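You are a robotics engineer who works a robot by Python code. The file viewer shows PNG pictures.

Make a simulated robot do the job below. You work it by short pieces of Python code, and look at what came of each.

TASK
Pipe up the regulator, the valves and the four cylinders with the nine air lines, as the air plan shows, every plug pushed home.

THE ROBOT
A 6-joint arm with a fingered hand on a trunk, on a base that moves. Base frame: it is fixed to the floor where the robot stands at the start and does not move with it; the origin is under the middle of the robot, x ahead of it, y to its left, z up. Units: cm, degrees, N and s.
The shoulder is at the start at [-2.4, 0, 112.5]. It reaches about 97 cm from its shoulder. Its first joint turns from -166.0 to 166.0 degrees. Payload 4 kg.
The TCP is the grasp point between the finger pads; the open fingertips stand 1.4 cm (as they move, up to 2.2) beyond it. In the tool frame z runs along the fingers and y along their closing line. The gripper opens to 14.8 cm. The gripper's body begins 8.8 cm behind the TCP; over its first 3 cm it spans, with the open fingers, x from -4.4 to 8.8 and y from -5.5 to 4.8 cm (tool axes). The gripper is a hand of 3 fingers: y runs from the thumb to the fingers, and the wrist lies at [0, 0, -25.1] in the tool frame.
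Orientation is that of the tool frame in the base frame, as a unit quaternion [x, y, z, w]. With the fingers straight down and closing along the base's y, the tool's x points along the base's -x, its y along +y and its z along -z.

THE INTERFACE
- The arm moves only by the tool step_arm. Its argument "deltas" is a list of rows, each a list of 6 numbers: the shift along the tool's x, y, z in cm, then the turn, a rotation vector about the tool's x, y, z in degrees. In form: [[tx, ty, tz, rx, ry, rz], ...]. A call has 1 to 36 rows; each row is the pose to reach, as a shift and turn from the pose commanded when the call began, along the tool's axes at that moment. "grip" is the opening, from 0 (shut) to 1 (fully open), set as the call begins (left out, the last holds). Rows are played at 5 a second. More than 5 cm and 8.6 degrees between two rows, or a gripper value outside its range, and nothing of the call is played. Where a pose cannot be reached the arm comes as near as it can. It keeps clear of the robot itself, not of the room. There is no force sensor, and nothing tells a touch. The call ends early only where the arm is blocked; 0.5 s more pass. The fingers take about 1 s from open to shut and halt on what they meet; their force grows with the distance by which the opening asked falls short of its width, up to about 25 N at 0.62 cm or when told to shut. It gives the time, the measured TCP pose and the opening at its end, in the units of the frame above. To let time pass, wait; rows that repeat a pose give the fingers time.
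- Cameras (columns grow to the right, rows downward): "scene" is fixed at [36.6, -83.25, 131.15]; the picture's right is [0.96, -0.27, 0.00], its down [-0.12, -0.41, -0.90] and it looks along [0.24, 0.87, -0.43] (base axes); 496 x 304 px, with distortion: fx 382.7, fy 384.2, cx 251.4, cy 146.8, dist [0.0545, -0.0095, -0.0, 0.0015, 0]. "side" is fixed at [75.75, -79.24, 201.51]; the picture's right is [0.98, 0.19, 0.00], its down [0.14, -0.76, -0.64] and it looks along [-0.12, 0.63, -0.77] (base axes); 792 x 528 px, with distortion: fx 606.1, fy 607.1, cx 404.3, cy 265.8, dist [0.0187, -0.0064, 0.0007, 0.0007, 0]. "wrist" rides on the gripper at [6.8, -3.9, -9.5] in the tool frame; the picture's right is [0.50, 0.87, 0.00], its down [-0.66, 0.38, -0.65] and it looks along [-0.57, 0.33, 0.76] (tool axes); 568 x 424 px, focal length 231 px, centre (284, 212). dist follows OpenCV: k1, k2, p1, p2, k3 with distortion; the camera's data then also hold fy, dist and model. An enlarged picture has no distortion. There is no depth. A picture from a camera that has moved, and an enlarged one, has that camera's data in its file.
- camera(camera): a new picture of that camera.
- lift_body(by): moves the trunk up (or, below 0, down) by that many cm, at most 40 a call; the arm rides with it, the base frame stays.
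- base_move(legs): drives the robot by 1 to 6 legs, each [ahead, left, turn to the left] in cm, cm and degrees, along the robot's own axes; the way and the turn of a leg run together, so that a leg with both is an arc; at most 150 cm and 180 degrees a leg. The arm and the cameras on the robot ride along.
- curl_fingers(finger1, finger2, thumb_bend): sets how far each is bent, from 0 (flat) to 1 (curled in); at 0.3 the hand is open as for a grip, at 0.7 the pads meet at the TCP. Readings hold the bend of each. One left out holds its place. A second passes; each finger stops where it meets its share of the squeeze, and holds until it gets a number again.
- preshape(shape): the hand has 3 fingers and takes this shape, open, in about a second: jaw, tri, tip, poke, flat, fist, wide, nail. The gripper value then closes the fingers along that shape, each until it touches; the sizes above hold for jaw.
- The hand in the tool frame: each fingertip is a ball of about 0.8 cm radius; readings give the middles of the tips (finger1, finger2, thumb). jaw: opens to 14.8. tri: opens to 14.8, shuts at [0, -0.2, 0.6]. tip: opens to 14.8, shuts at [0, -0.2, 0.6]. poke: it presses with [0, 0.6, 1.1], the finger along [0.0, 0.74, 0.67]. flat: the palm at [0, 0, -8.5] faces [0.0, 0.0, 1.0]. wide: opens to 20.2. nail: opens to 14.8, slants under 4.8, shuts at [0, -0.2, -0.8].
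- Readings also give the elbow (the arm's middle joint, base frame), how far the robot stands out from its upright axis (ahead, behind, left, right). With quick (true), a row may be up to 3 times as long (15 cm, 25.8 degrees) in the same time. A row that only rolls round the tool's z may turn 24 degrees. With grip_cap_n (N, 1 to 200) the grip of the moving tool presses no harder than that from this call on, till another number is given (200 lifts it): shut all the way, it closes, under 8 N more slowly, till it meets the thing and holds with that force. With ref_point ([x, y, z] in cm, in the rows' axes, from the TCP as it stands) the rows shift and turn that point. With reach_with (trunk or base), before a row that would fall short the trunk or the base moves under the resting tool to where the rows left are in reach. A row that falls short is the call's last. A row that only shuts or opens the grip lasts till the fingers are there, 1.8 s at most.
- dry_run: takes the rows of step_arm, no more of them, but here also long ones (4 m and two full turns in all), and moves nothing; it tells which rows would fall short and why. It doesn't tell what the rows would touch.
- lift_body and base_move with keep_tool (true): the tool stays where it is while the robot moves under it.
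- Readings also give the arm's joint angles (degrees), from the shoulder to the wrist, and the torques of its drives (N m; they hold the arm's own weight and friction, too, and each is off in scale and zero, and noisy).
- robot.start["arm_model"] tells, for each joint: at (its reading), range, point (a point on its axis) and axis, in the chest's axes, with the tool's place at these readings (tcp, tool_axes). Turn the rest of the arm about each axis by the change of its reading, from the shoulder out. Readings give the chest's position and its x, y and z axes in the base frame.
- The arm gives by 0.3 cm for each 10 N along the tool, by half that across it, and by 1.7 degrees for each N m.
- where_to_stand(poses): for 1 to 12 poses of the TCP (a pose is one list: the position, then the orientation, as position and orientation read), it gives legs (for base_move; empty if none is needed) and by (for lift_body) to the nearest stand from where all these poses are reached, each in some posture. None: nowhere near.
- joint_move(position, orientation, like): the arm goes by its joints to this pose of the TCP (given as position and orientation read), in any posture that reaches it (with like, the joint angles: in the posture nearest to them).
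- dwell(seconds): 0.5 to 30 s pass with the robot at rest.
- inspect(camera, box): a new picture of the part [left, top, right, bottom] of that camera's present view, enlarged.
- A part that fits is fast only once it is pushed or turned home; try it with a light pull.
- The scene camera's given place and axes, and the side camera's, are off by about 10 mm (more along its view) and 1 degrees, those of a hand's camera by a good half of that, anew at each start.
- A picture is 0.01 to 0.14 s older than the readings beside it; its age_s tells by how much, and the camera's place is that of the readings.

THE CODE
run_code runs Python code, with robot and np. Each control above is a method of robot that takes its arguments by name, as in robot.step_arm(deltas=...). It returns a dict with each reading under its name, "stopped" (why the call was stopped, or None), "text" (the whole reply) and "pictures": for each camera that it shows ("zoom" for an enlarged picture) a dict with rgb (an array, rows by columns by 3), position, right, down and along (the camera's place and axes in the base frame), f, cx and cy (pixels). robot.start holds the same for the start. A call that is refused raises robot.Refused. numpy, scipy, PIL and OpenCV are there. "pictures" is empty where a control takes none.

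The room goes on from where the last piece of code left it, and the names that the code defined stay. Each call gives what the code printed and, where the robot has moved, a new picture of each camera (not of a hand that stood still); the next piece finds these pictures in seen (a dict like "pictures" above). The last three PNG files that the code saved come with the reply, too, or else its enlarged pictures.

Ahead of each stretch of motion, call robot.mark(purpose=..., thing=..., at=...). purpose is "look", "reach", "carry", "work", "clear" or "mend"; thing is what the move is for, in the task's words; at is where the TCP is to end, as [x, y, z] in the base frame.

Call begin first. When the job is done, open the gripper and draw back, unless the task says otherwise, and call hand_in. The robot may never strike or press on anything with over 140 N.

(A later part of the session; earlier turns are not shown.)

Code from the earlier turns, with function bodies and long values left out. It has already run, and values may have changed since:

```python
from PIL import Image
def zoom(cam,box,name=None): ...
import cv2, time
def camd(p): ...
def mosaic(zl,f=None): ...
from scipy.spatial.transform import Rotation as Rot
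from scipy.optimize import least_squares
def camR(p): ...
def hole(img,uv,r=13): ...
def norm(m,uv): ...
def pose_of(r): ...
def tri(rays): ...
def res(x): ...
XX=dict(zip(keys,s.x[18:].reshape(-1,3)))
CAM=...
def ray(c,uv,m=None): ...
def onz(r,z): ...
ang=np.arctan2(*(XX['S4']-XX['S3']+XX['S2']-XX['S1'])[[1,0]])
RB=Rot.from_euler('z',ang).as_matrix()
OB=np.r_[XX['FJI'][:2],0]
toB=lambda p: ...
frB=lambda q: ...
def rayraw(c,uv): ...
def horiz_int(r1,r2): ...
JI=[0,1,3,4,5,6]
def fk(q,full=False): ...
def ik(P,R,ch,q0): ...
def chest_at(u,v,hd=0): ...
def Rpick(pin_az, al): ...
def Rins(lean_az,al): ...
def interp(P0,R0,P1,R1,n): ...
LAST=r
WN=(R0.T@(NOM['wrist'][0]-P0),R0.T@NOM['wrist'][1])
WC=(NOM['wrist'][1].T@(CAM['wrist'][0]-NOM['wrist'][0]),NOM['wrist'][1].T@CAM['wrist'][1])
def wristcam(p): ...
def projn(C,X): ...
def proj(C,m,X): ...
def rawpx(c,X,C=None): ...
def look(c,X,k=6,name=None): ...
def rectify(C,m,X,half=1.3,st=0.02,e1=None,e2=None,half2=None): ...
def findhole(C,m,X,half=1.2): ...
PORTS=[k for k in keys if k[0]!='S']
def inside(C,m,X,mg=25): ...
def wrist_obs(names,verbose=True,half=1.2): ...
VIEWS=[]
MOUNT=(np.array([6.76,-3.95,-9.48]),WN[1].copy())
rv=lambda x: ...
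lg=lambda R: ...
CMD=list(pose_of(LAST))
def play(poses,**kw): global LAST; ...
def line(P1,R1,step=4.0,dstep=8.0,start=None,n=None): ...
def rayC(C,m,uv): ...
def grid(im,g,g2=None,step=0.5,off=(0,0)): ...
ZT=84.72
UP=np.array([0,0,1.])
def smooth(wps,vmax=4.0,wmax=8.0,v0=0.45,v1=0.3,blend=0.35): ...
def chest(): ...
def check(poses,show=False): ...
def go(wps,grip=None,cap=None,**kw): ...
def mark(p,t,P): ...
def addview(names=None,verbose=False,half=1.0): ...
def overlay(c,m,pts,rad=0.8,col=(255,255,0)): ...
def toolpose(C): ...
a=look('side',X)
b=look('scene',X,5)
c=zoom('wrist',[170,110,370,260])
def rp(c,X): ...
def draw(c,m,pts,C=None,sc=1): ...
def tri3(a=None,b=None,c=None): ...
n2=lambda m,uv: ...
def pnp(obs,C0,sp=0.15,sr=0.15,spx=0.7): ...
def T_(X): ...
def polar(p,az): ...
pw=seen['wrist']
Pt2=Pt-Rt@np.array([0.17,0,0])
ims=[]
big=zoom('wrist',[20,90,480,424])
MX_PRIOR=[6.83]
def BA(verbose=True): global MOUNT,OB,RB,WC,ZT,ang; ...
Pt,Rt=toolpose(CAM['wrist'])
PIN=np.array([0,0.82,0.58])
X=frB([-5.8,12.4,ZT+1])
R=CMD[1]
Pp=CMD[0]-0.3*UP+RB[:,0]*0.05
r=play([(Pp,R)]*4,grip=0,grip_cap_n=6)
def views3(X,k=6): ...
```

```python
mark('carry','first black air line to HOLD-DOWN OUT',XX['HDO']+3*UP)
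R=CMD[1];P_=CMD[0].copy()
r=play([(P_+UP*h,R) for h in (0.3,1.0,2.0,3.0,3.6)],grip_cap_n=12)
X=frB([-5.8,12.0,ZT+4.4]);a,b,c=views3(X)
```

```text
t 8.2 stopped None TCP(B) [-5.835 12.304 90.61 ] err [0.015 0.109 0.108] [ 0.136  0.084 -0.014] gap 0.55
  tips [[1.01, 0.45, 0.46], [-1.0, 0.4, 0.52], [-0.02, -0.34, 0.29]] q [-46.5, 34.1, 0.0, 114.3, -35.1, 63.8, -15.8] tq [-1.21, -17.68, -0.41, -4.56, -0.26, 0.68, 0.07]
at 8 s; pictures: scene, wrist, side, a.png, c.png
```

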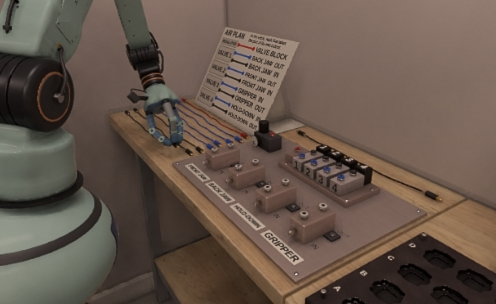

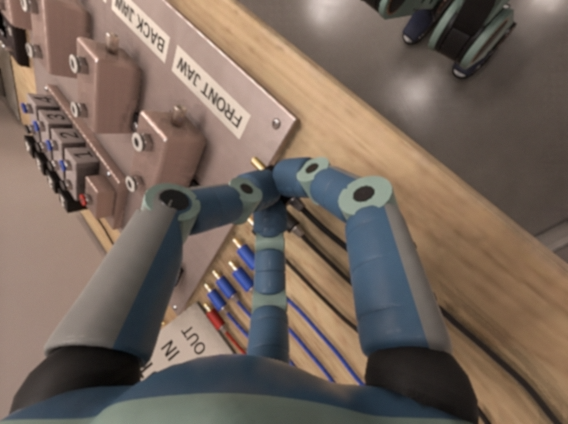

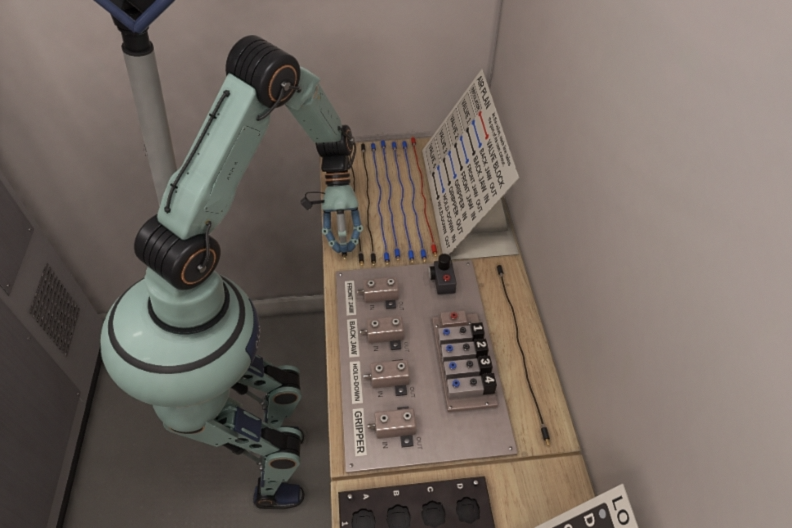

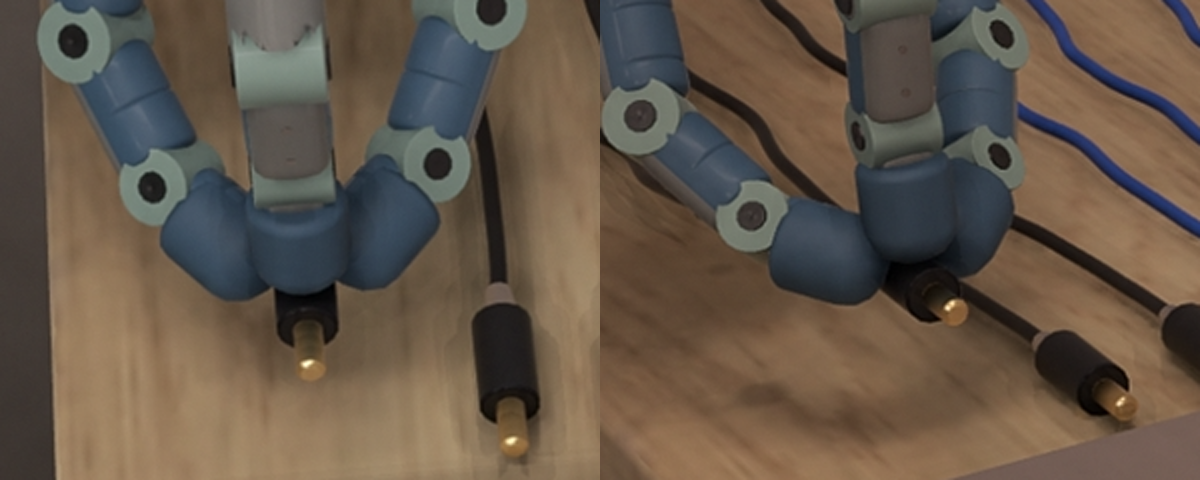

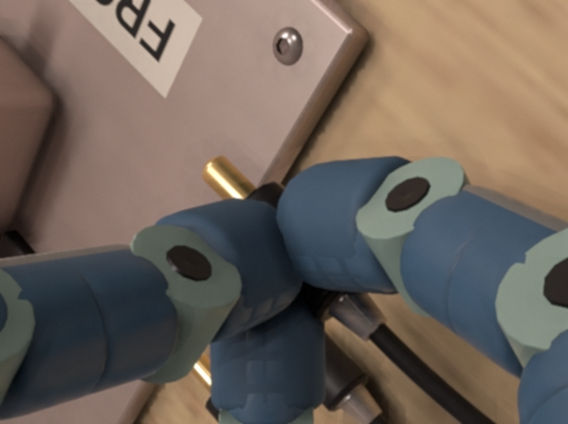

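```python
from scipy.optimize import differential_evolution, minimize
unit=lambda v:np.asarray(v,float)/np.linalg.norm(v)
PARTS=[(0.13,1.2,0.3,0.3),(1.24,3.54,0.6,0.6),(3.6,4.4,0.35,0.27)]
def finger_caps(P,R,tips):
    caps=[]
    for t,az in zip(tips,(30,150,-90)):
        e=np.array([np.cos(np.radians(az)),np.sin(np.radians(az)),0]);t=np.array(t);rt=t@e
        def ch(x):
            an=np.array([x[0],x[0]+x[1],x[0]+1.7*x[1]]);L=np.array([5.45,3.4,2.2])
            return np.c_[3.7-np.r_[0,np.cumsum(L*np.sin(an))],-9.35+np.r_[0,np.cumsum(L*np.cos(an))]]
        J=ch(least_squares(lambda x:ch(x)[-1]-[rt,t[2]],[-.25,.63]).x)
        J=[P+R@(j[0]*e+[0,0,j[1]]) for j in J]
        caps+=[(J[i],J[i+1],1.05) for i in range(3)]
    caps.append((P+R@[0,0,-12.5],P+R@[0,0,-22],4.2))
    return caps
def segd(Q,A,B):
    d=B-A;t=np.clip((Q-A)@d/(d@d),0,1);return np.linalg.norm(Q-A-t[...,None]*d,axis=-1)
def contour(C,T,a,parts=PARTS):
    Ps=[];Ts=[];ID=[]
    for i,(s0,s1,r0,r1) in enumerate(parts):
        d=unit(T+a*(s0+s1)/2-C[0]);e=unit(np.cross(a,d));n2=np.cross(e,a);g=a-(a@d)*d
        m=n2*np.sign(n2@g+1e-9)
        t=np.linspace(0.03,0.97,(12,14,6)[i])
        for sg in (1,-1):
            Ps.append(T+np.outer(s0+(s1-s0)*t,a)+sg*np.outer(r0+(r1-r0)*t,e));Ts.append(np.tile(a,(len(t),1)));ID+=[i]*len(t)
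        ph=np.linspace(0.3,np.pi-0.3,8)
        ends=[[(0.0,0.19,-1)],[(1.2,0.57,-1),(3.6,0.55,1)],[]][i]
        for s,r,sg in ends:
            if i==0 and abs(a@d)>0.75: s,r=0.13,0.3
            Ps.append(T+s*a+r*(np.outer(np.cos(ph),e)+sg*np.outer(np.sin(ph),m)));Ts.append(-np.outer(np.sin(ph),e)+sg*np.outer(np.cos(ph),m));ID+=[i]*8
    return np.vstack(Ps),np.vstack(Ts),np.array(ID)
def visible(C,T,a,Q,ID,caps,zmin=None):
    d=C[0]-Q;D=np.linalg.norm(d,axis=1,keepdims=True);d=d/D
    S=Q[:,None]+d[:,None]*np.minimum(np.r_[np.arange(.05,4,.1),np.arange(4,26,.4)][None,:,None],D[:,None]-.5)
    ok=np.ones(len(Q),bool)
    for A,B,r in caps: ok&=segd(S,A,B).min(1)>r
    s=(S-T)@a;rr=np.linalg.norm(S-T-s[...,None]*a,axis=-1)
    for i,(s0,s1,r0,r1) in enumerate(PARTS): ok&=~(((s>s0)&(s<s1)&(rr<r0)).any(1)&(ID!=i))
    if zmin is not None: ok&=Q[:,2]>zmin
    return ok
def fitplug(pics,T0,a0,caps=(),rng=(0.5,0.5,0.5,15,15),zmin=None,name='b.png',prior=None,verbose=True):
    """pics: list of (C,m); T0 pin tip, a0 from the tip to the rear"""
    a0=unit(a0);e1=unit(np.cross(a0,UP if abs(a0[2])<.8 else RB[:,0]));e2=np.cross(e1,a0)
    def pose(x):
        a=unit(a0+np.radians(x[3])*e1+np.radians(x[4])*e2);return T0+1.2*a0+x[0]*e1+x[1]*e2+x[2]*a0-1.2*a,a
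    def grads(sig):
        G=[]
        for C,m in pics:
            s=max(0.8,sig*m['f']/((T0-C[0])@C[1][:,2]));I=np.log(m['rgb'].astype('f4')+15);I=cv2.GaussianBlur(I,(0,0),s)
            G.append(np.concatenate([cv2.Sobel(I,-1,1,0)*s/8,cv2.Sobel(I,-1,0,1)*s/8],2))
        return G
    def score(x,G,V,det=False):
        T,a=pose(x);tot=0;per=[]
        for (C,m),g,v in zip(pics,G,V):
            if not v.any(): per.append(0);continue
            Q,Tn,ID=contour(C,T,a);Q=Q[v];u=proj(C,m,Q);t=proj(C,m,Q+0.01*Tn[v])-u;t/=np.linalg.norm(t,axis=1,keepdims=True)+1e-9
            u=u-.5;h,w=g.shape[:2];x0=np.clip(u[:,0],0,w-1.001);y0=np.clip(u[:,1],0,h-1.001);i=x0.astype(int);j=y0.astype(int);fx=(x0-i)[:,None];fy=(y0-j)[:,None]
            gg=(g[j,i]*(1-fx)+g[j,i+1]*fx)*(1-fy)+(g[j+1,i]*(1-fx)+g[j+1,i+1]*fx)*fy
            gn=np.linalg.norm(gg[:,:3]*-t[:,1:]+gg[:,3:]*t[:,:1],axis=1);gt=np.linalg.norm(gg[:,:3]*t[:,:1]+gg[:,3:]*t[:,1:],axis=1)
            sc=np.sqrt(np.maximum(gn-0.7*gt,0)+0.01);tot+=sc.sum();per.append(round(float(sc.mean()),2))
        if prior: tot-=prior(T,a)
        return per if det else -tot
    def vis(x):
        T,a=pose(x);V=[]
        for C,m in pics:
            Q,_,ID=contour(C,T,a);V.append(visible(C,T,a,Q,ID,caps,zmin))
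        return V
    x=np.zeros(5);G=grads(0.05);V=vis(x)
    x=differential_evolution(score,[(-r,r) for r in rng],args=(G,V),popsize=12,maxiter=40,seed=1,polish=False,tol=1e-3,x0=x).x
    for sig in (0.04,0.015):
        G=grads(sig);V=vis(x)
        x=minimize(score,x,args=(G,V),method='Nelder-Mead',options=dict(initial_simplex=np.vstack([x,x+np.diag([.04,.04,.04,1.5,1.5])]),xatol=2e-3,fatol=1e-3)).x
    T,a=pose(x);V=vis(x);ims=[]
    for (C,m),v in zip(pics,V):
        k=m['f']/((T-C[0])@C[1][:,2]);s=75/k;c=proj(C,m,T+1.7*a)
        M=np.array([[s,0,210-s*(c[0]-.5)],[0,s,210-s*(c[1]-.5)]]);im=cv2.warpAffine(m['rgb'],M,(420,420),flags=cv2.INTER_CUBIC)
        im=(255*(im/255.)**0.75).astype('u1')
        for u,vv in zip((proj(C,m,contour(C,T,a)[0])-c)*s+210,v): cv2.circle(im,(int(round(u[0])),int(round(u[1]))),1,(0,255,0) if vv else (255,0,255),-1 if vv else 1)
        ims.append(im)
    if name: Image.fromarray(np.hstack(ims)).save(name)
    if verbose: print('fit x',x,'score',score(x,G,V,True),'n',[int(v.sum()) for v in V],'tip(B)',toB(T),'axis(B)',a@RB)
    return T,a
pw=seen['wrist'];CAM['wrist']=wristcam(pw)
v=addview(['FJI','FJO','BJI','BJO','HDI','HDO','V1b','V2b','VB','V3b'],True,0.8)
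C,e,x=pnp(v['obs'],CAM['wrist'],0.1,0.1);print(e,x);CAM['wrist']=C;v['C']=C
Pt,Rt=toolpose(C);print(toB(Pt),toB(CMD[0]))
caps=finger_caps(Pt,Rt,LAST['fingertips'])
t0=time.time()
T,ax=fitplug([(CAM['side'],a),(CAM['scene'],b),(CAM['wrist'],c)],frB([-5.8,9.3,89.1]),RB[:,1],caps,rng=(.6,.7,.6,10,20))
print(time.time()-t0)
def intool(T,ax,Pt,Rt,tips):
    Tt=Rt.T@(T-Pt);at=Rt.T@ax;print('tip in tool',Tt,'axis',at,'alpha',np.degrees(np.arccos(-at[2])))
    for t in tips:
        d=np.array(t)-Tt;s=d@at;w=d-s*at;up=np.cross(at,[1,0,0]);print('  s %.2f dist %.2f x %.2f above %.2f'%(s,np.linalg.norm(w),w[0],w@up))
    return Tt,at
_=intool(T,ax,Pt,Rt,LAST['fingertips'])
```

```text
FJI [-0.029  0.222] 0.75 0.349 0.007 True
FJO [-0.08   0.215] 0.73 0.349 0.006 True
BJI [-0.032  0.354] 0.49 0.352 0.008 True
BJO [-0.078  0.341] 0.58 0.352 0.007 True
HDO [-0.083  0.47 ] 0.73 0.345 0.032 False
V1b [-0.212  0.395] 0.42 0.333 0.008 True
V2b [-0.21   0.437] 0.44 0.33 0.016 True
VB [-0.215  0.317] 0.56 0.327 0.012 True
V3b [-0.222  0.483] 0.45 0.321 0.027 False
seen ['FJI', 'FJO', 'BJI', 'BJO', 'V1b', 'V2b', 'VB']
{'FJI': array([-0.143, -0.103]), 'FJO': array([0.046, 0.102]), 'BJI': array([-0.071, -0.133]), 'BJO': array([ 0.201, -0.075]), 'V1b': array([-0.084,  0.011]), 'V2b': array([0.07 , 0.091]), 'VB': array([0.006, 0.141])} [-0.102 -0.068  0.108  0.007  0.004 -0.015]
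[-5.797 12.055 90.555] [-5.85  12.195 90.502]
fit x [ 0.067  0.16  -0.158 -0.267 -0.861] score [0.41, 0.47, 0.34] n [48, 51, 37] tip(B) [-5.727  9.142 89.278] axis(B) [-0.005  1.    -0.015]
5.3240087032318115
tip in tool [-0.065 -1.421  2.846] axis [ 0.003  0.778 -0.629] alpha 51.05642148976749
  s 2.96 dist 1.26 x 1.07 above 0.68
  s 2.87 dist 1.15 x -0.94 above 0.66
  s 2.45 dist 1.31 x 0.04 above 1.31
at 8 s; pictures: b.png
```

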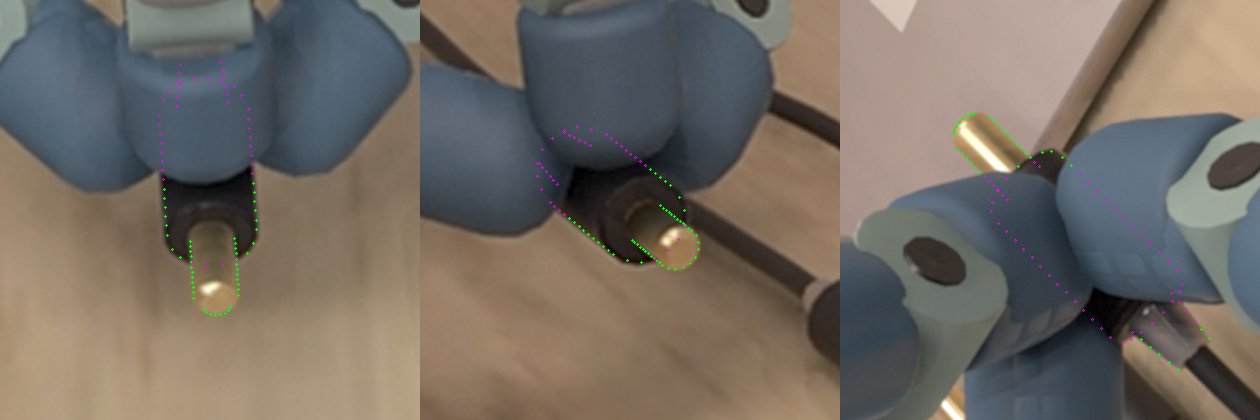

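```python
mark('mend','first black air line plug',CMD[0]-3.7*UP)
R=CMD[1];P_=CMD[0].copy()
r=play([(P_-UP*h,R) for h in (1.0,2.4,3.2,3.45)])
def curl(**k):
    global LAST
    r=robot.curl_fingers(**k);LAST=r;print('t',r['time_s'],r['stopped'],'bend',r['bend'],'tips',r['fingertips'],'err',(pose_of(r)[0]-CMD[0])@RB,'tq',r['joint torques']);return r
r=curl(finger1=0.64,finger2=0.64,thumb_bend=0.64)
Pp=P_-UP*3.78-RB[:,1]*0.1
r=play([(Pp,R)]*2)
X=frB([-5.8,12.0,ZT+1]);a,b,c=views3(X)
```

```text
t 9.3 stopped None TCP(B) [-5.784 12.267 87.23 ] err [0.066 0.073 0.178] [ 0.136  0.084 -0.014] gap 0.55
  tips [[1.01, 0.45, 0.46], [-1.0, 0.4, 0.52], [-0.02, -0.34, 0.29]] q [-46.1, 38.7, 0.0, 113.5, -36.5, 60.7, -13.5] tq [-1.24, -17.79, -0.33, -3.85, -0.29, 0.42, 0.11]
t 10.4 None bend [0.64, 0.64, 0.64] tips [[1.58, 0.87, 0.6], [-1.64, 1.02, 0.58], [-0.06, -1.92, 0.6]] err [0.06  0.054 0.188] tq [-0.76, -18.63, -0.34, -4.48, -0.15, 0.56, 0.03]
t 11.2 stopped None TCP(B) [-5.869 12.126 86.84 ] err [-0.019  0.032  0.118] [ 0.013 -0.007  0.019] gap 1.73
  tips [[1.58, 0.87, 0.6], [-1.6, 0.84, 0.55], [-0.06, -1.92, 0.6]] q [-46.1, 39.0, 0.0, 113.6, -36.7, 60.3, -13.2] tq [-0.99, -17.54, -0.18, -3.93, 0.02, -0.01, 0.06]
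at 11 s; pictures: scene, wrist, side, a.png, c.png
```

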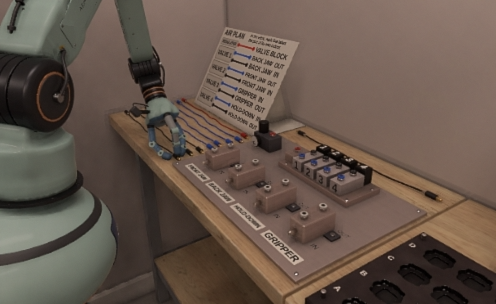

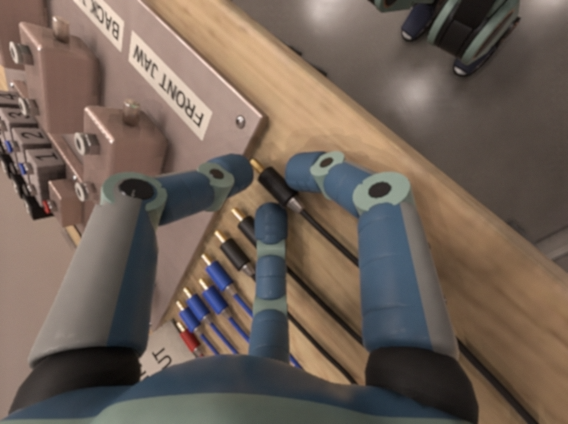

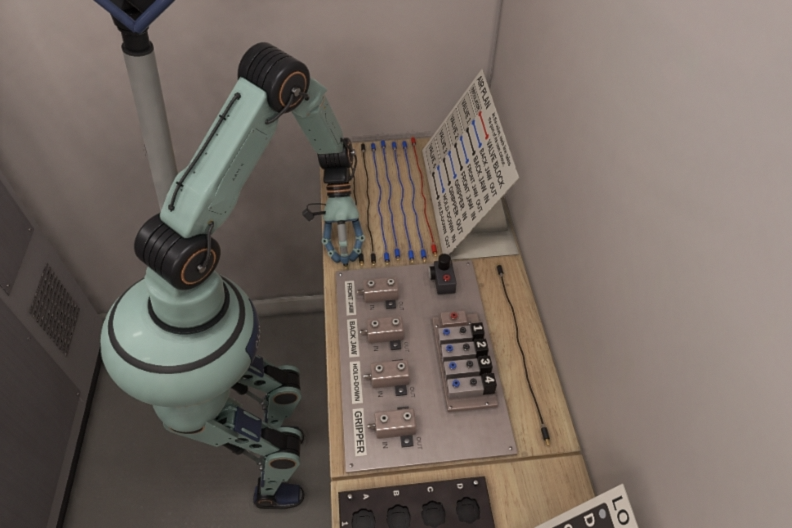

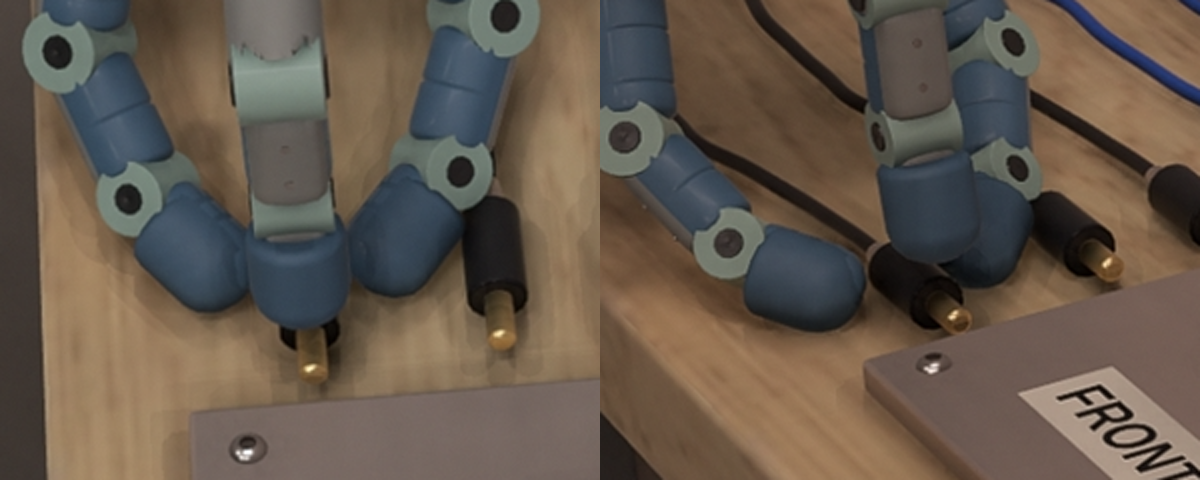

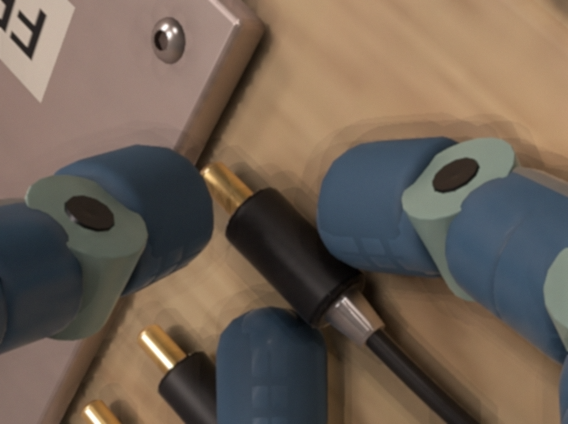

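```python
r=curl(finger1=0.76,finger2=0.76,thumb_bend=0.685)
mark('carry','first black air line to HOLD-DOWN OUT',XX['HDO']+3*UP)
R=CMD[1];P_=CMD[0].copy()
r=play([(P_+UP*h,R) for h in (0.4,1.4,2.8,3.8)])
def locate(names,verbose=False,half=0.8,prev=None):
    """wrist pose from visible ports; returns true tool pose"""
    v=addview(names,verbose,half);C=CAM['wrist']
    if v['obs']:
        C,e,x=pnp(v['obs'],C,0.1,0.1)
        bad=[k for k in e if np.linalg.norm(e[k])>1.5]
        if bad:
            for k in bad: del v['obs'][k]
            if v['obs']: C,e,x=pnp(v['obs'],CAM['wrist'],0.1,0.1)
        print('pnp',len(v['obs']),'maxerr %.2f'%max(np.linalg.norm(q) for q in e.values()),'bad',bad)
    CAM['wrist']=C;v['C']=C;Pt,Rt=toolpose(C)
    print('true-cmd',(Pt-CMD[0])@RB,lg(Rt@CMD[1].T)@RB)
    return Pt,Rt
Pt,Rt=locate(['FJI','FJO','BJI','BJO','V1b','V2b','VB'])
X=frB([-5.8,12.0,ZT+4.4]);a,b,c=views3(X)
caps=finger_caps(Pt,Rt,LAST['fingertips'])
T,ax=fitplug([(CAM['side'],a),(CAM['scene'],b),(CAM['wrist'],c)],frB([-5.8,9.2,89.4]),RB[:,1],caps,rng=(.6,.7,.6,10,20))
Tt,at=intool(T,ax,Pt,Rt,LAST['fingertips'])
```

```text
t 12.1 None bend [0.66, 0.68, 0.68] tips [[1.33, 0.78, 0.52], [-1.07, 0.75, 0.43], [0.08, -1.19, 0.51]] err [-0.02   0.063  0.008] tq [-2.16, -18.57, -0.52, -4.25, -0.16, 0.43, 0.08]
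t 13.4 stopped None TCP(B) [-5.86  12.155 90.61 ] err [-0.01   0.06   0.088] [0.141 0.123 0.092] gap 0.99
  tips [[1.28, 0.9, 0.54], [-1.07, 0.75, 0.43], [0.08, -1.19, 0.51]] q [-46.5, 34.0, 0.0, 114.5, -35.1, 63.8, -15.8] tq [-1.1, -17.89, -0.51, -4.28, -0.25, 0.62, 0.08]
seen ['FJI', 'BJI', 'BJO', 'V1b', 'V2b', 'VB']
pnp 6 maxerr 0.27 bad []
true-cmd [ 0.023 -0.117  0.108] [ 0.222 -0.016  0.079]
fit x [-0.095  0.16  -0.037  2.1   -3.628] score [0.37, 0.53, 0.35] n [42, 47, 35] tip(B) [-5.939  9.166 89.636] axis(B) [ 0.037  0.997 -0.063]
tip in tool [ 0.116 -1.525  2.562] axis [-0.038  0.807 -0.59 ] alpha 53.875999135499505
  s 3.10 dist 1.30 x 1.28 above 0.20
  s 3.14 dist 1.13 x -1.07 above 0.38
  s 1.48 dist 1.46 x 0.02 above 1.46
at 13 s; pictures: scene, wrist, side, a.png, c.png, b.png
```

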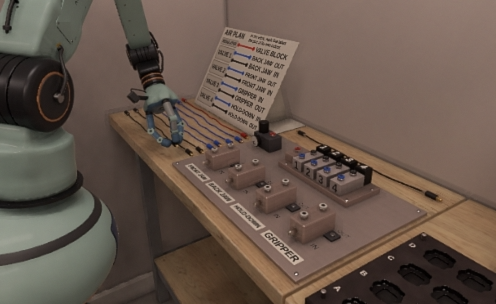

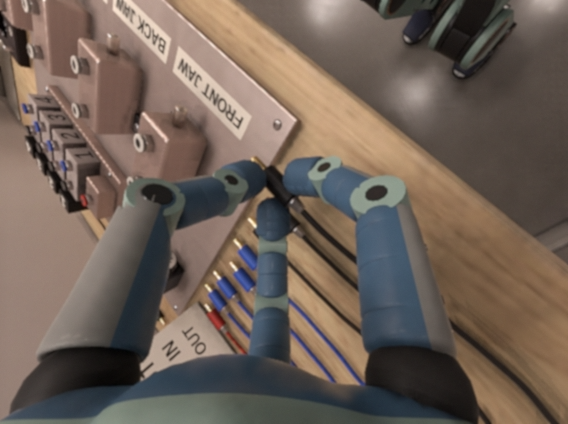

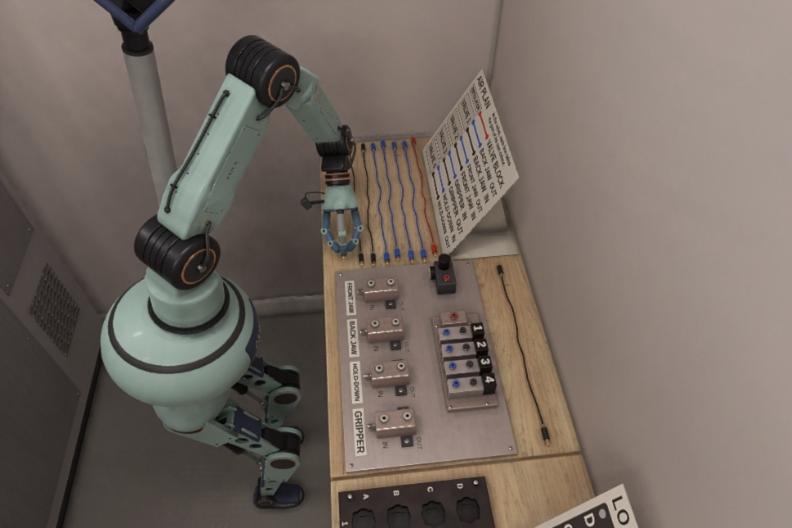

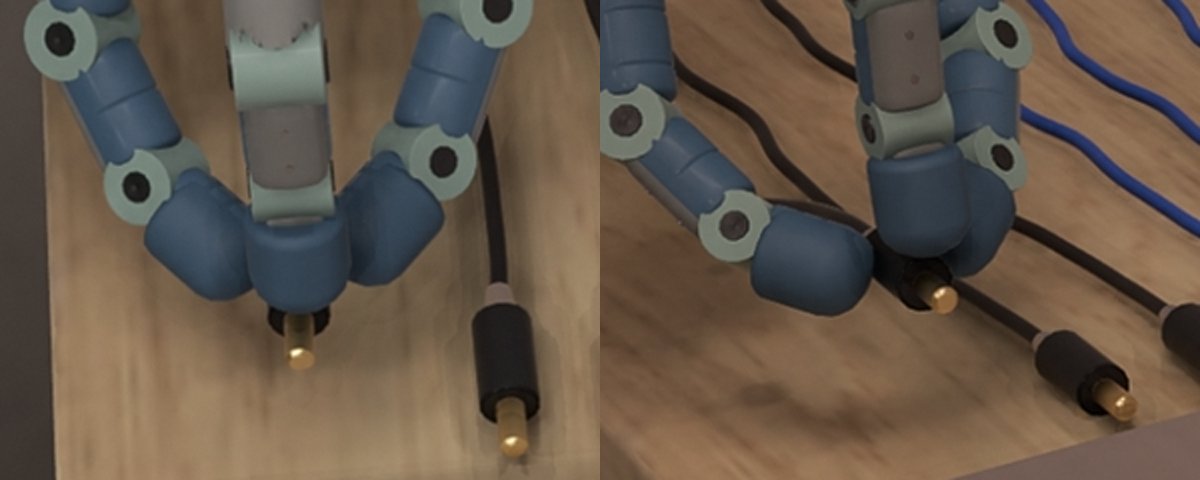

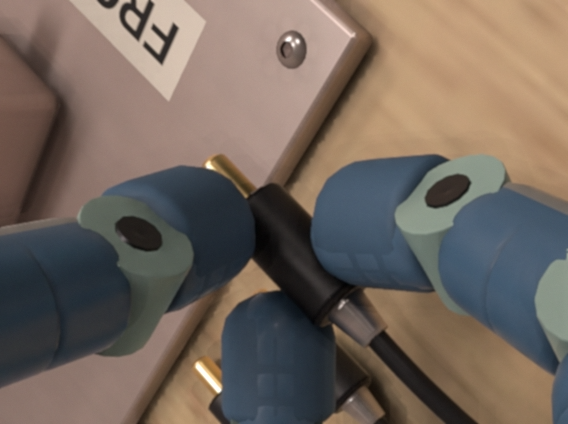

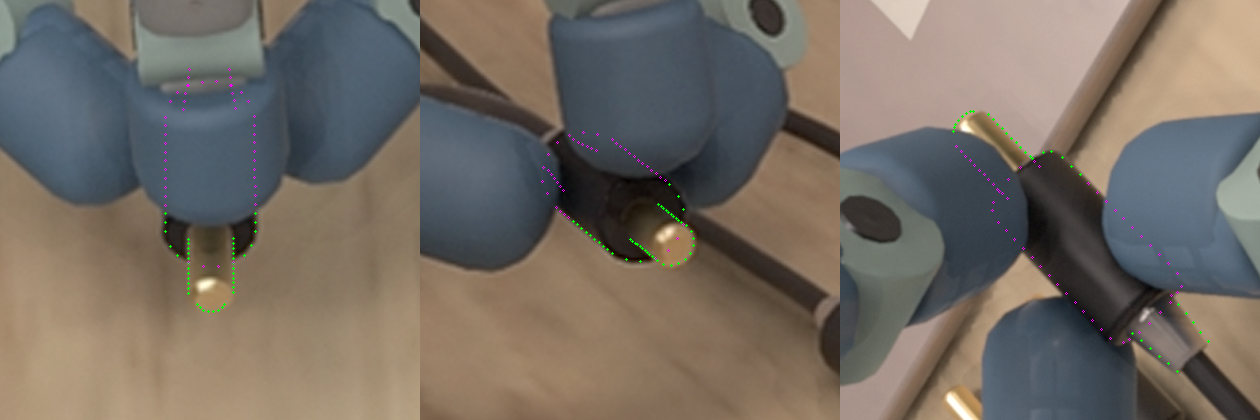

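```python
def pose_for(Tt,at,tip,lean):
    h=-np.array([0,0,1.]);h=unit(h-(h@at)*at);A=np.array([h,np.cross(at,h),at]).T
    hw=RB@np.array([np.cos(np.radians(lean)),np.sin(np.radians(lean)),0]);Bm=np.array([hw,np.cross(UP,hw),UP]).T
    R=Bm@A.T;return tip-R@Tt,R
def mid(Ra,Rb,t): return Ra@rv(lg(Ra.T@Rb)*t)
Ph,Rh=pose_for(Tt,at,XX['HDO']+1.0*UP,-90)
R=CMD[1]
r=go([(frB([-5.5,6,97.5]),mid(R,Rh,0.2)),(frB([-4.5,-14,99]),mid(R,Rh,0.75)),(Ph+2.5*UP,Rh),(Ph,Rh)],vmax=3.5)
def measure(port,names=None,rng=(.4,.4,.4,8,8),zmin=None,cams=('side','scene','wrist')):
    global Tt,at,Pt,Rt,T,ax,PICS
    names=names or sorted(PORTS,key=lambda k:np.linalg.norm(XX[k]-XX[port]))[:11]
    Pt,Rt=locate(names)
    T0=Pt+Rt@Tt;a0=Rt@at;X=T0+1.2*a0
    PICS={c:(look(c,X) if c!='wrist' else look(c,X,4)) for c in cams}
    caps=finger_caps(Pt,Rt,LAST['fingertips'])
    T,ax=fitplug([(CAM[c],PICS[c]) for c in cams],T0,a0,caps,rng=rng,zmin=zmin)
    o=(Tt.copy(),at.copy());Tt,at=intool(T,ax,Pt,Rt,LAST['fingertips'])
    print('moved in hand',Tt-o[0],np.degrees(np.arccos(min(1,at@o[1]))),' tip-port',(T-XX[port])@RB,'tilt',np.degrees(ax@RB)[:2])
measure('HDO')
```

```text
rows 16 ik err 0.00 min [ -45.    0.    0.   88.  -35.   35. -157.] max [ 43.  46.   0. 137.  40.  88. -18.] end [  43.   46.    0.   88.   40.   88. -157.]
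t 17.1 stopped None TCP(B) [  4.783 -23.636  94.87 ] err [ 0.138 -0.073  0.245] [-0.097 -0.11  -0.249] gap 0.99
  tips [[1.28, 0.9, 0.54], [-1.07, 0.75, 0.43], [0.08, -1.19, 0.51]] q [43.3, 45.5, 0.0, 87.9, 40.2, 87.5, -156.9] tq [2.35, -21.17, -0.3, -6.54, 0.34, 0.67, 0.12]
seen ['HDO', 'HDI', 'V3b', 'V2b', 'BJO', 'BJI', 'V1b']
pnp 7 maxerr 0.44 bad []
true-cmd [ 0.06  -0.12   0.211] [-0.01   0.003 -0.097]
fit x [-0.029  0.024 -0.033  2.73  -0.78 ] score [0.41, 0.37, 0.36] n [16, 24, 34] tip(B) [  4.704 -22.601  92.059] axis(B) [-0.014  0.048  0.999]
tip in tool [ 0.079 -1.603  2.511] axis [-0.026  0.835 -0.55 ] alpha 56.6060037702397
  s 3.14 dist 1.31 x 1.28 above 0.27
  s 3.14 dist 1.16 x -1.07 above 0.44
  s 1.45 dist 1.44 x 0.04 above 1.44
moved in hand [-0.037 -0.078 -0.051] 2.8367299210572976  tip-port [ 0.103 -0.207  1.18 ] tilt [-0.776  2.736]
at 17 s; pictures: scene, wrist, side, b.png
```

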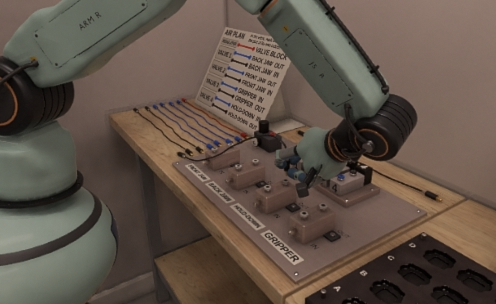

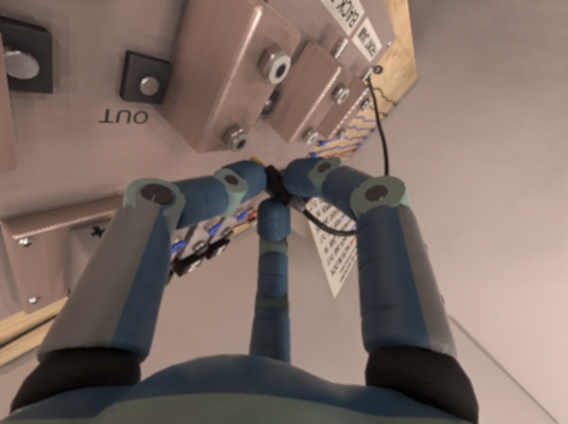

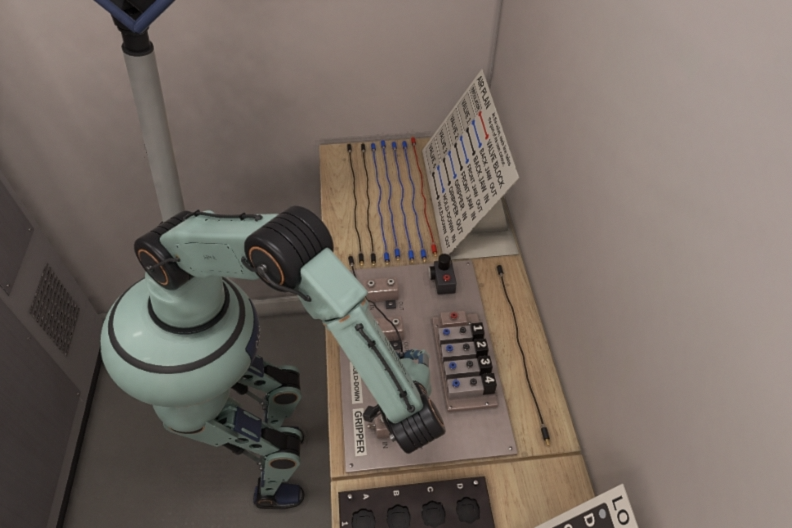

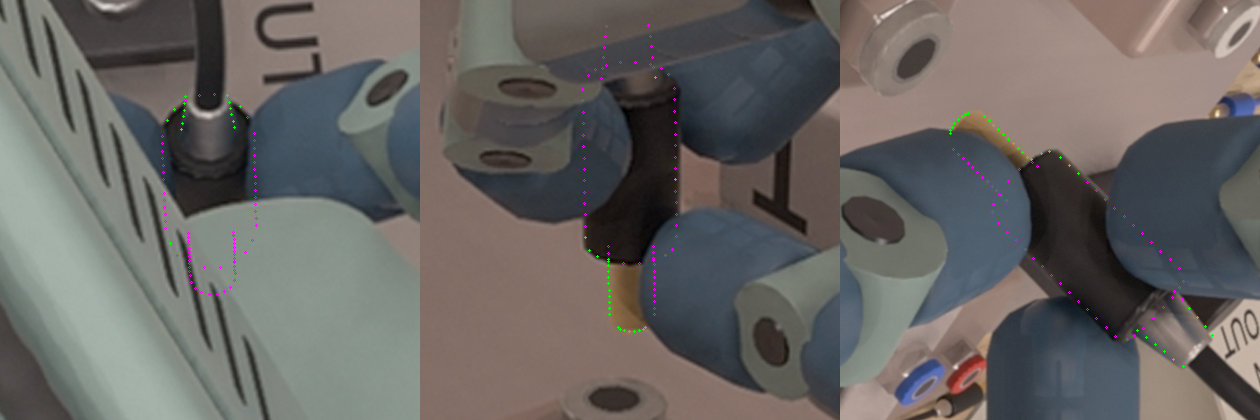

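```python
def jac(q,ch):
    p0,R0_=fk(q);J=[]
    for j in JI:
        q2=np.array(q,float);q2[j]+=0.01;p,R=fk(q2);J.append(np.r_[ch[1]@(p-p0)/np.radians(0.01)/100])
    return np.array(J)
def force(tq0):
    """force on the hand at the TCP (board axes) from the change of drive torques"""
    J=jac(LAST['joint angles'],chest());d=(np.array(LAST['joint torques'])-np.array(tq0))[JI];w=1/np.array([.6,.8,.4,.12,.12,.1])
    return -np.linalg.lstsq(J*w[:,None],d*w,rcond=None)[0]@RB
def aim(port,tiltfix=1.0):
    """commanded pose that puts the measured pin tip on the port's mouth"""
    w=np.cross(ax,UP);dR=rv(np.degrees(np.arcsin(np.linalg.norm(w)))*unit(w)*tiltfix)
    return XX[port]+dR@(CMD[0]-T),dR@CMD[1]
mark('work','push the black plug home in HOLD-DOWN OUT',CMD[0]-2.4*UP)
P0i,R0i=aim('HDO',0.6);TQ0=LAST['joint torques']
r=play([(P0i+UP*h,R0i) for h in (0.7,0.35,0.1,-0.15,-0.4,-0.5)])
print('F',force(TQ0))
measure('HDO',zmin=XX['HDO'][2]+0.05,rng=(.3,.3,.4,6,6))
_=zoom('scene',[160,110,340,220],'a.png')
```

```text
t 18.6 stopped None TCP(B) [  4.629 -23.389  93.1  ] err [0.066 0.04  0.184] [ 0.039 -0.041 -0.204] gap 1.08
  tips [[1.27, 1.01, 0.6], [-1.11, 0.8, 0.44], [0.08, -1.19, 0.51]] q [43.3, 48.4, 0.0, 86.7, 40.8, 88.0, -157.7] tq [2.69, -20.85, -0.18, -5.75, 0.14, 0.13, 0.09]
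F [0.027 0.025 2.673]
seen ['HDI', 'V3b', 'V2b', 'BJO', 'BJI', 'V1b']
pnp 6 maxerr 0.41 bad []
true-cmd [ 0.085 -0.109  0.268] [ 0.227 -0.08  -0.09 ]
fit x [-0.252 -0.13   0.195  7.034  2.809] score [0.41, 0.47, 0.34] n [19, 13, 31] tip(B) [  4.438 -22.761  90.655] axis(B) [0.042 0.137 0.99 ]
tip in tool [ 0.272 -1.644  2.066] axis [-0.077  0.893 -0.444] alpha 63.61889572718647
  s 2.94 dist 1.23 x 1.22 above 0.13
  s 3.01 dist 1.21 x -1.15 above 0.37
  s 1.11 dist 1.20 x -0.11 above 1.19
moved in hand [ 0.193 -0.041 -0.444] 7.531012830820053  tip-port [-0.163 -0.367 -0.224] tilt [2.392 7.823]
at 19 s; pictures: scene, wrist, side, b.png, a.png
```

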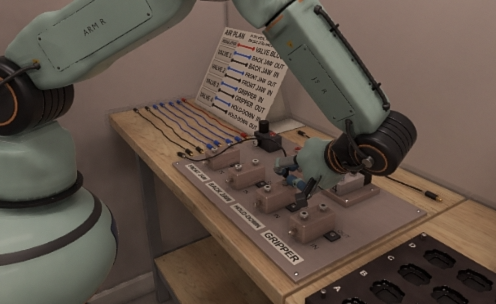

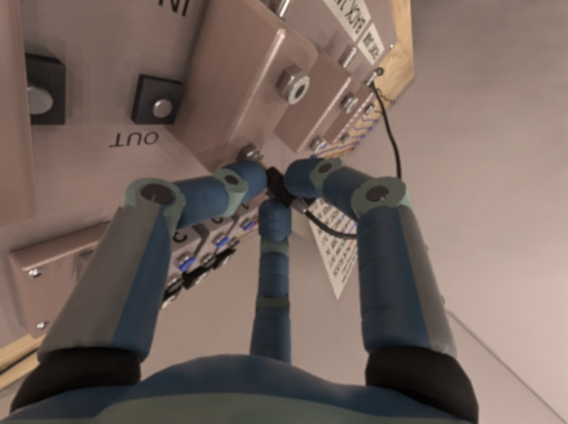

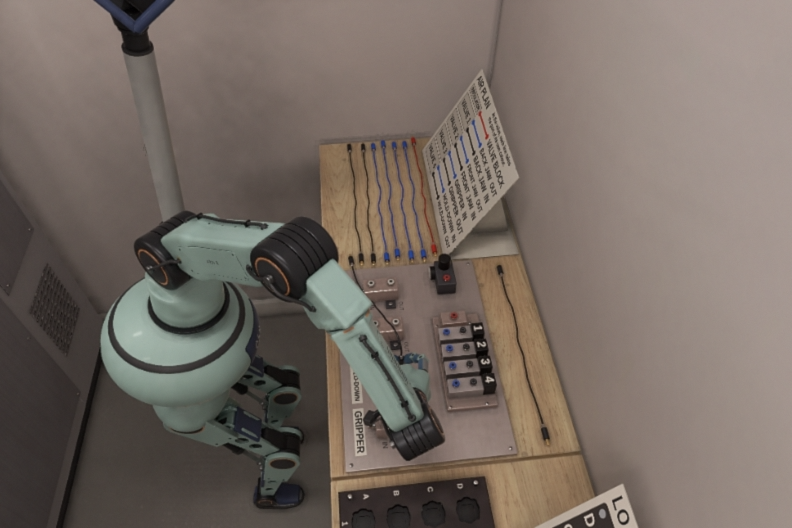

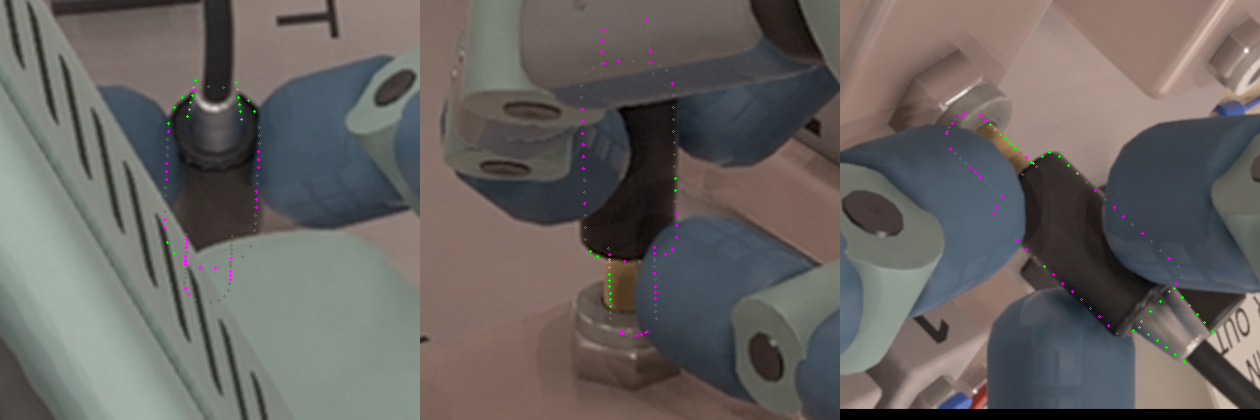

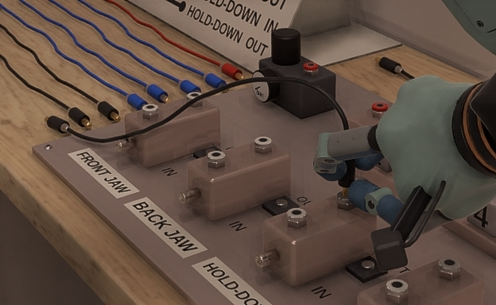

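```python
r=play([(P0i+UP*h,R0i) for h in (-0.8,-1.1,-1.35,-1.45)])
print('F',force(TQ0))
def seatview(port,name='b.png'):
    X=XX[port]+0.8*UP;ims=[]
    CAM['wrist']=(lambda P,R:(P+R@MOUNT[0],R@MOUNT[1]))(*[pose_of(LAST)[0],pose_of(LAST)[1]])
    for c in ('side','scene','wrist'):
        m=look(c,X,6 if c!='wrist' else 4);C=CAM[c] if c!='wrist' else wristcam(m)
        k=m['f']/((X-C[0])@C[1][:,2]);s=75/k;cc=proj(C,m,X);upv=unit(proj(C,m,X+0.1*UP)-cc)
        A=s*np.array([[-upv[1],upv[0]],[-upv[0],-upv[1]]]);M=np.c_[A,np.array([210,210])-A@(cc-.5)]
        im=cv2.warpAffine(m['rgb'],M,(420,420),flags=cv2.INTER_CUBIC);im=(255*(im/255.)**0.7).astype('u1')
        if c!='wrist':
            for u in (proj(C,m,contour(C,XX[port]-1.2*UP,UP)[0][32:])-cc)@A.T+210: cv2.circle(im,(int(round(u[0])),int(round(u[1]))),0,(0,255,0),1)
        ims.append(im)
    Image.fromarray(np.hstack(ims)).save(name)
seatview('HDO')
```

```text
t 19.9 stopped None TCP(B) [  4.631 -23.62   92.18 ] err [ 0.068 -0.191  0.214] [ 0.026 -0.141 -0.257] gap 0.81
  tips [[1.2, 0.98, 0.46], [-0.98, 0.79, 0.33], [-0.02, -1.05, 0.62]] q [43.3, 49.4, 0.0, 86.4, 40.8, 87.4, -158.2] tq [0.47, -19.27, -0.22, -4.2, -0.22, 0.25, 0.11]
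F [ 1.385 -4.279  5.684]
at 20 s; pictures: scene, wrist, side, b.png
```

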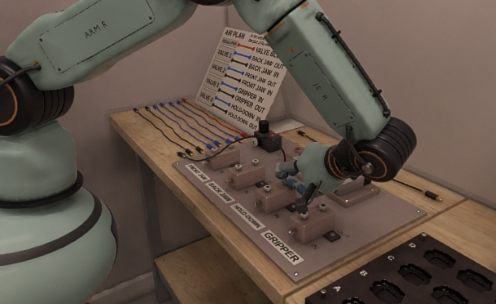

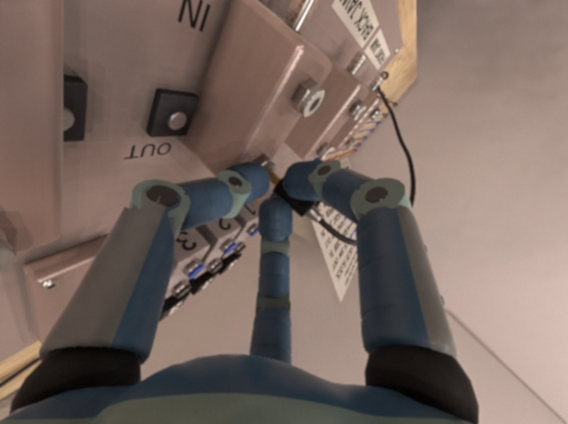

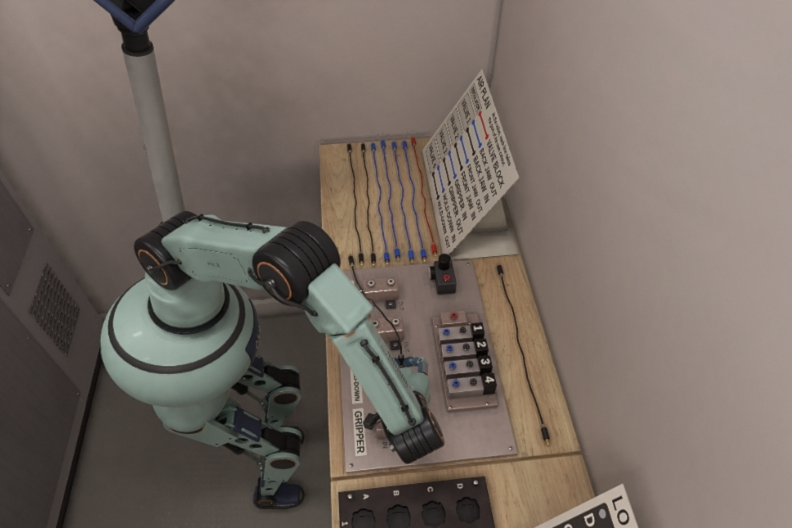

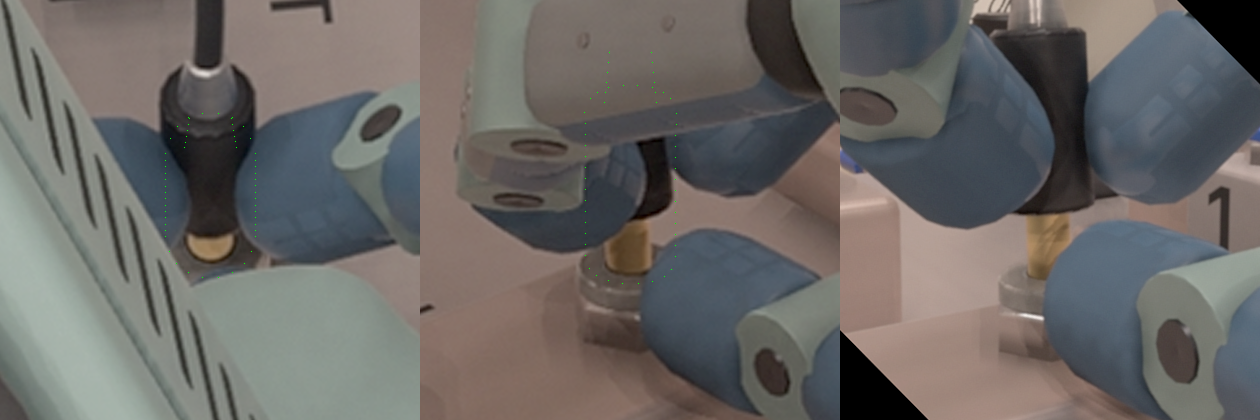

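```python
def measure_in(port,depth0,cams=('side','scene','wrist'),rng=(.35,.35,.5,14,14),names=None):
    global Tt,at,Pt,Rt,T,ax,PICS
    names=names or [k for k in sorted(PORTS,key=lambda k:np.linalg.norm(XX[k]-XX[port]))[:12] if k!=port and k not in DONE]
    Pt,Rt=locate(names);X=XX[port]+0.8*UP
    PICS={c:(look(c,X) if c!='wrist' else look(c,X,4)) for c in cams}
    caps=finger_caps(Pt,Rt,LAST['fingertips']);caps=[(A,B,r-0.12) for A,B,r in caps]
    def prior(T,a):
        q=T+a*((XX[port][2]-0.15-T[2])/a[2]);return (np.linalg.norm((q-XX[port])[:2])/0.06)**2
    T,ax=fitplug([(CAM[c],PICS[c]) for c in cams],XX[port]-depth0*UP,UP,caps,rng=rng,zmin=XX[port][2]+.08,prior=prior)
    Tt,at=intool(T,ax,Pt,Rt,LAST['fingertips']);print('tip-port',(T-XX[port])@RB,'tilt',np.degrees(ax@RB)[:2])
DONE=set()
measure_in('HDO',0.45)
```

```text
seen ['HDI', 'V3b', 'V2b', 'BJO']
pnp 4 maxerr 0.59 bad []
true-cmd [ 0.061 -0.269  0.281] [ 0.158 -0.171 -0.156]
fit x [ 0.101 -0.005  0.097  6.934  0.241] score [0.5, 0.45, 0.35] n [39, 10, 43] tip(B) [  4.591 -22.438  90.534] axis(B) [0.004 0.12  0.993]
tip in tool [ 0.061 -0.702  2.007] axis [-0.04   0.887 -0.461] alpha 62.5781907750398
  s 2.16 dist 1.36 x 1.23 above 0.60
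  s 2.14 dist 1.25 x -0.95 above 0.80
  s 0.33 dist 1.39 x -0.07 above 1.39
tip-port [-0.01  -0.043 -0.345] tilt [0.24  6.884]
at 20 s; pictures: b.png
```

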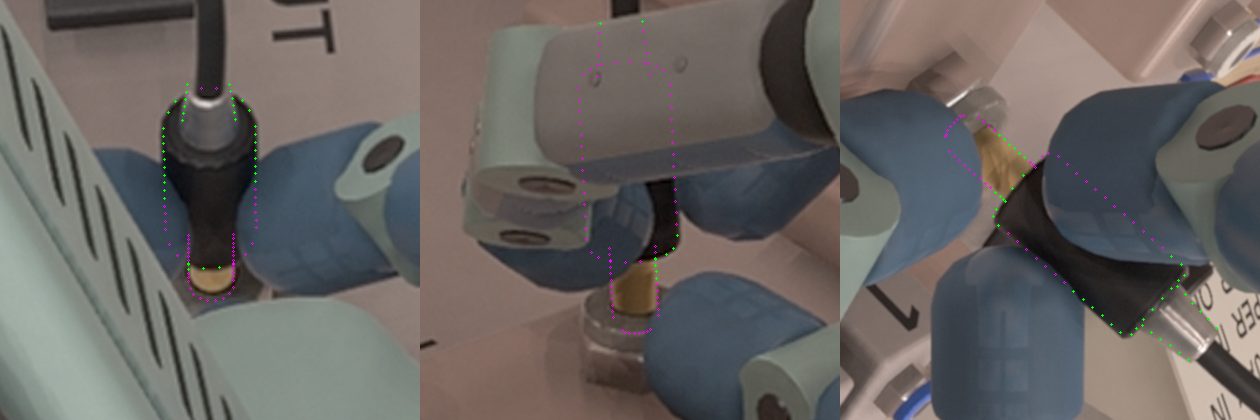

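```python
mark('mend','black plug in HOLD-DOWN OUT',CMD[0]+0.7*UP)
P_,R=CMD[0].copy(),CMD[1]
r=play([(P_+UP*h-RB[:,1]*d,R) for h,d in ((0.15,0.05),(0.35,0.15),(0.55,0.2),(0.7,0.2))],grip_cap_n=4)
print('F',force(TQ0))
measure_in('HDO',0.2)
```

```text
t 21.0 stopped None TCP(B) [  4.456 -23.713  92.65 ] err [-0.107 -0.084 -0.016] [ 0.026 -0.141 -0.257] gap 1.02
  tips [[1.1, 0.96, 0.57], [-1.11, 0.74, 0.41], [-0.01, -1.35, 0.54]] q [43.4, 48.9, 0.0, 86.4, 40.7, 87.8, -157.9] tq [2.15, -22.21, -0.02, -6.14, 0.33, 0.75, 0.18]
F [ 0.208 -0.399 -0.228]
seen ['HDI', 'V3b', 'V2b', 'BJO', 'BJI', 'V1b']
pnp 6 maxerr 0.42 bad []
true-cmd [ 0.023 -0.136  0.085] [ 0.155 -0.073 -0.111]
fit x [ 0.059  0.026  0.232  7.066 -0.864] score [0.43, 0.34, 0.32] n [52, 18, 49] tip(B) [  4.645 -22.482  90.921] axis(B) [-0.015  0.122  0.992]
tip in tool [-0.032 -0.791  2.091] axis [-0.02   0.888 -0.458] alpha 62.710568375247085
  s 2.23 dist 1.30 x 1.18 above 0.55
  s 2.15 dist 1.30 x -1.04 above 0.79
  s 0.21 dist 1.64 x 0.03 above 1.63
tip-port [ 0.044 -0.088  0.041] tilt [-0.857  7.012]
at 21 s; pictures: scene, wrist, side, b.png
```

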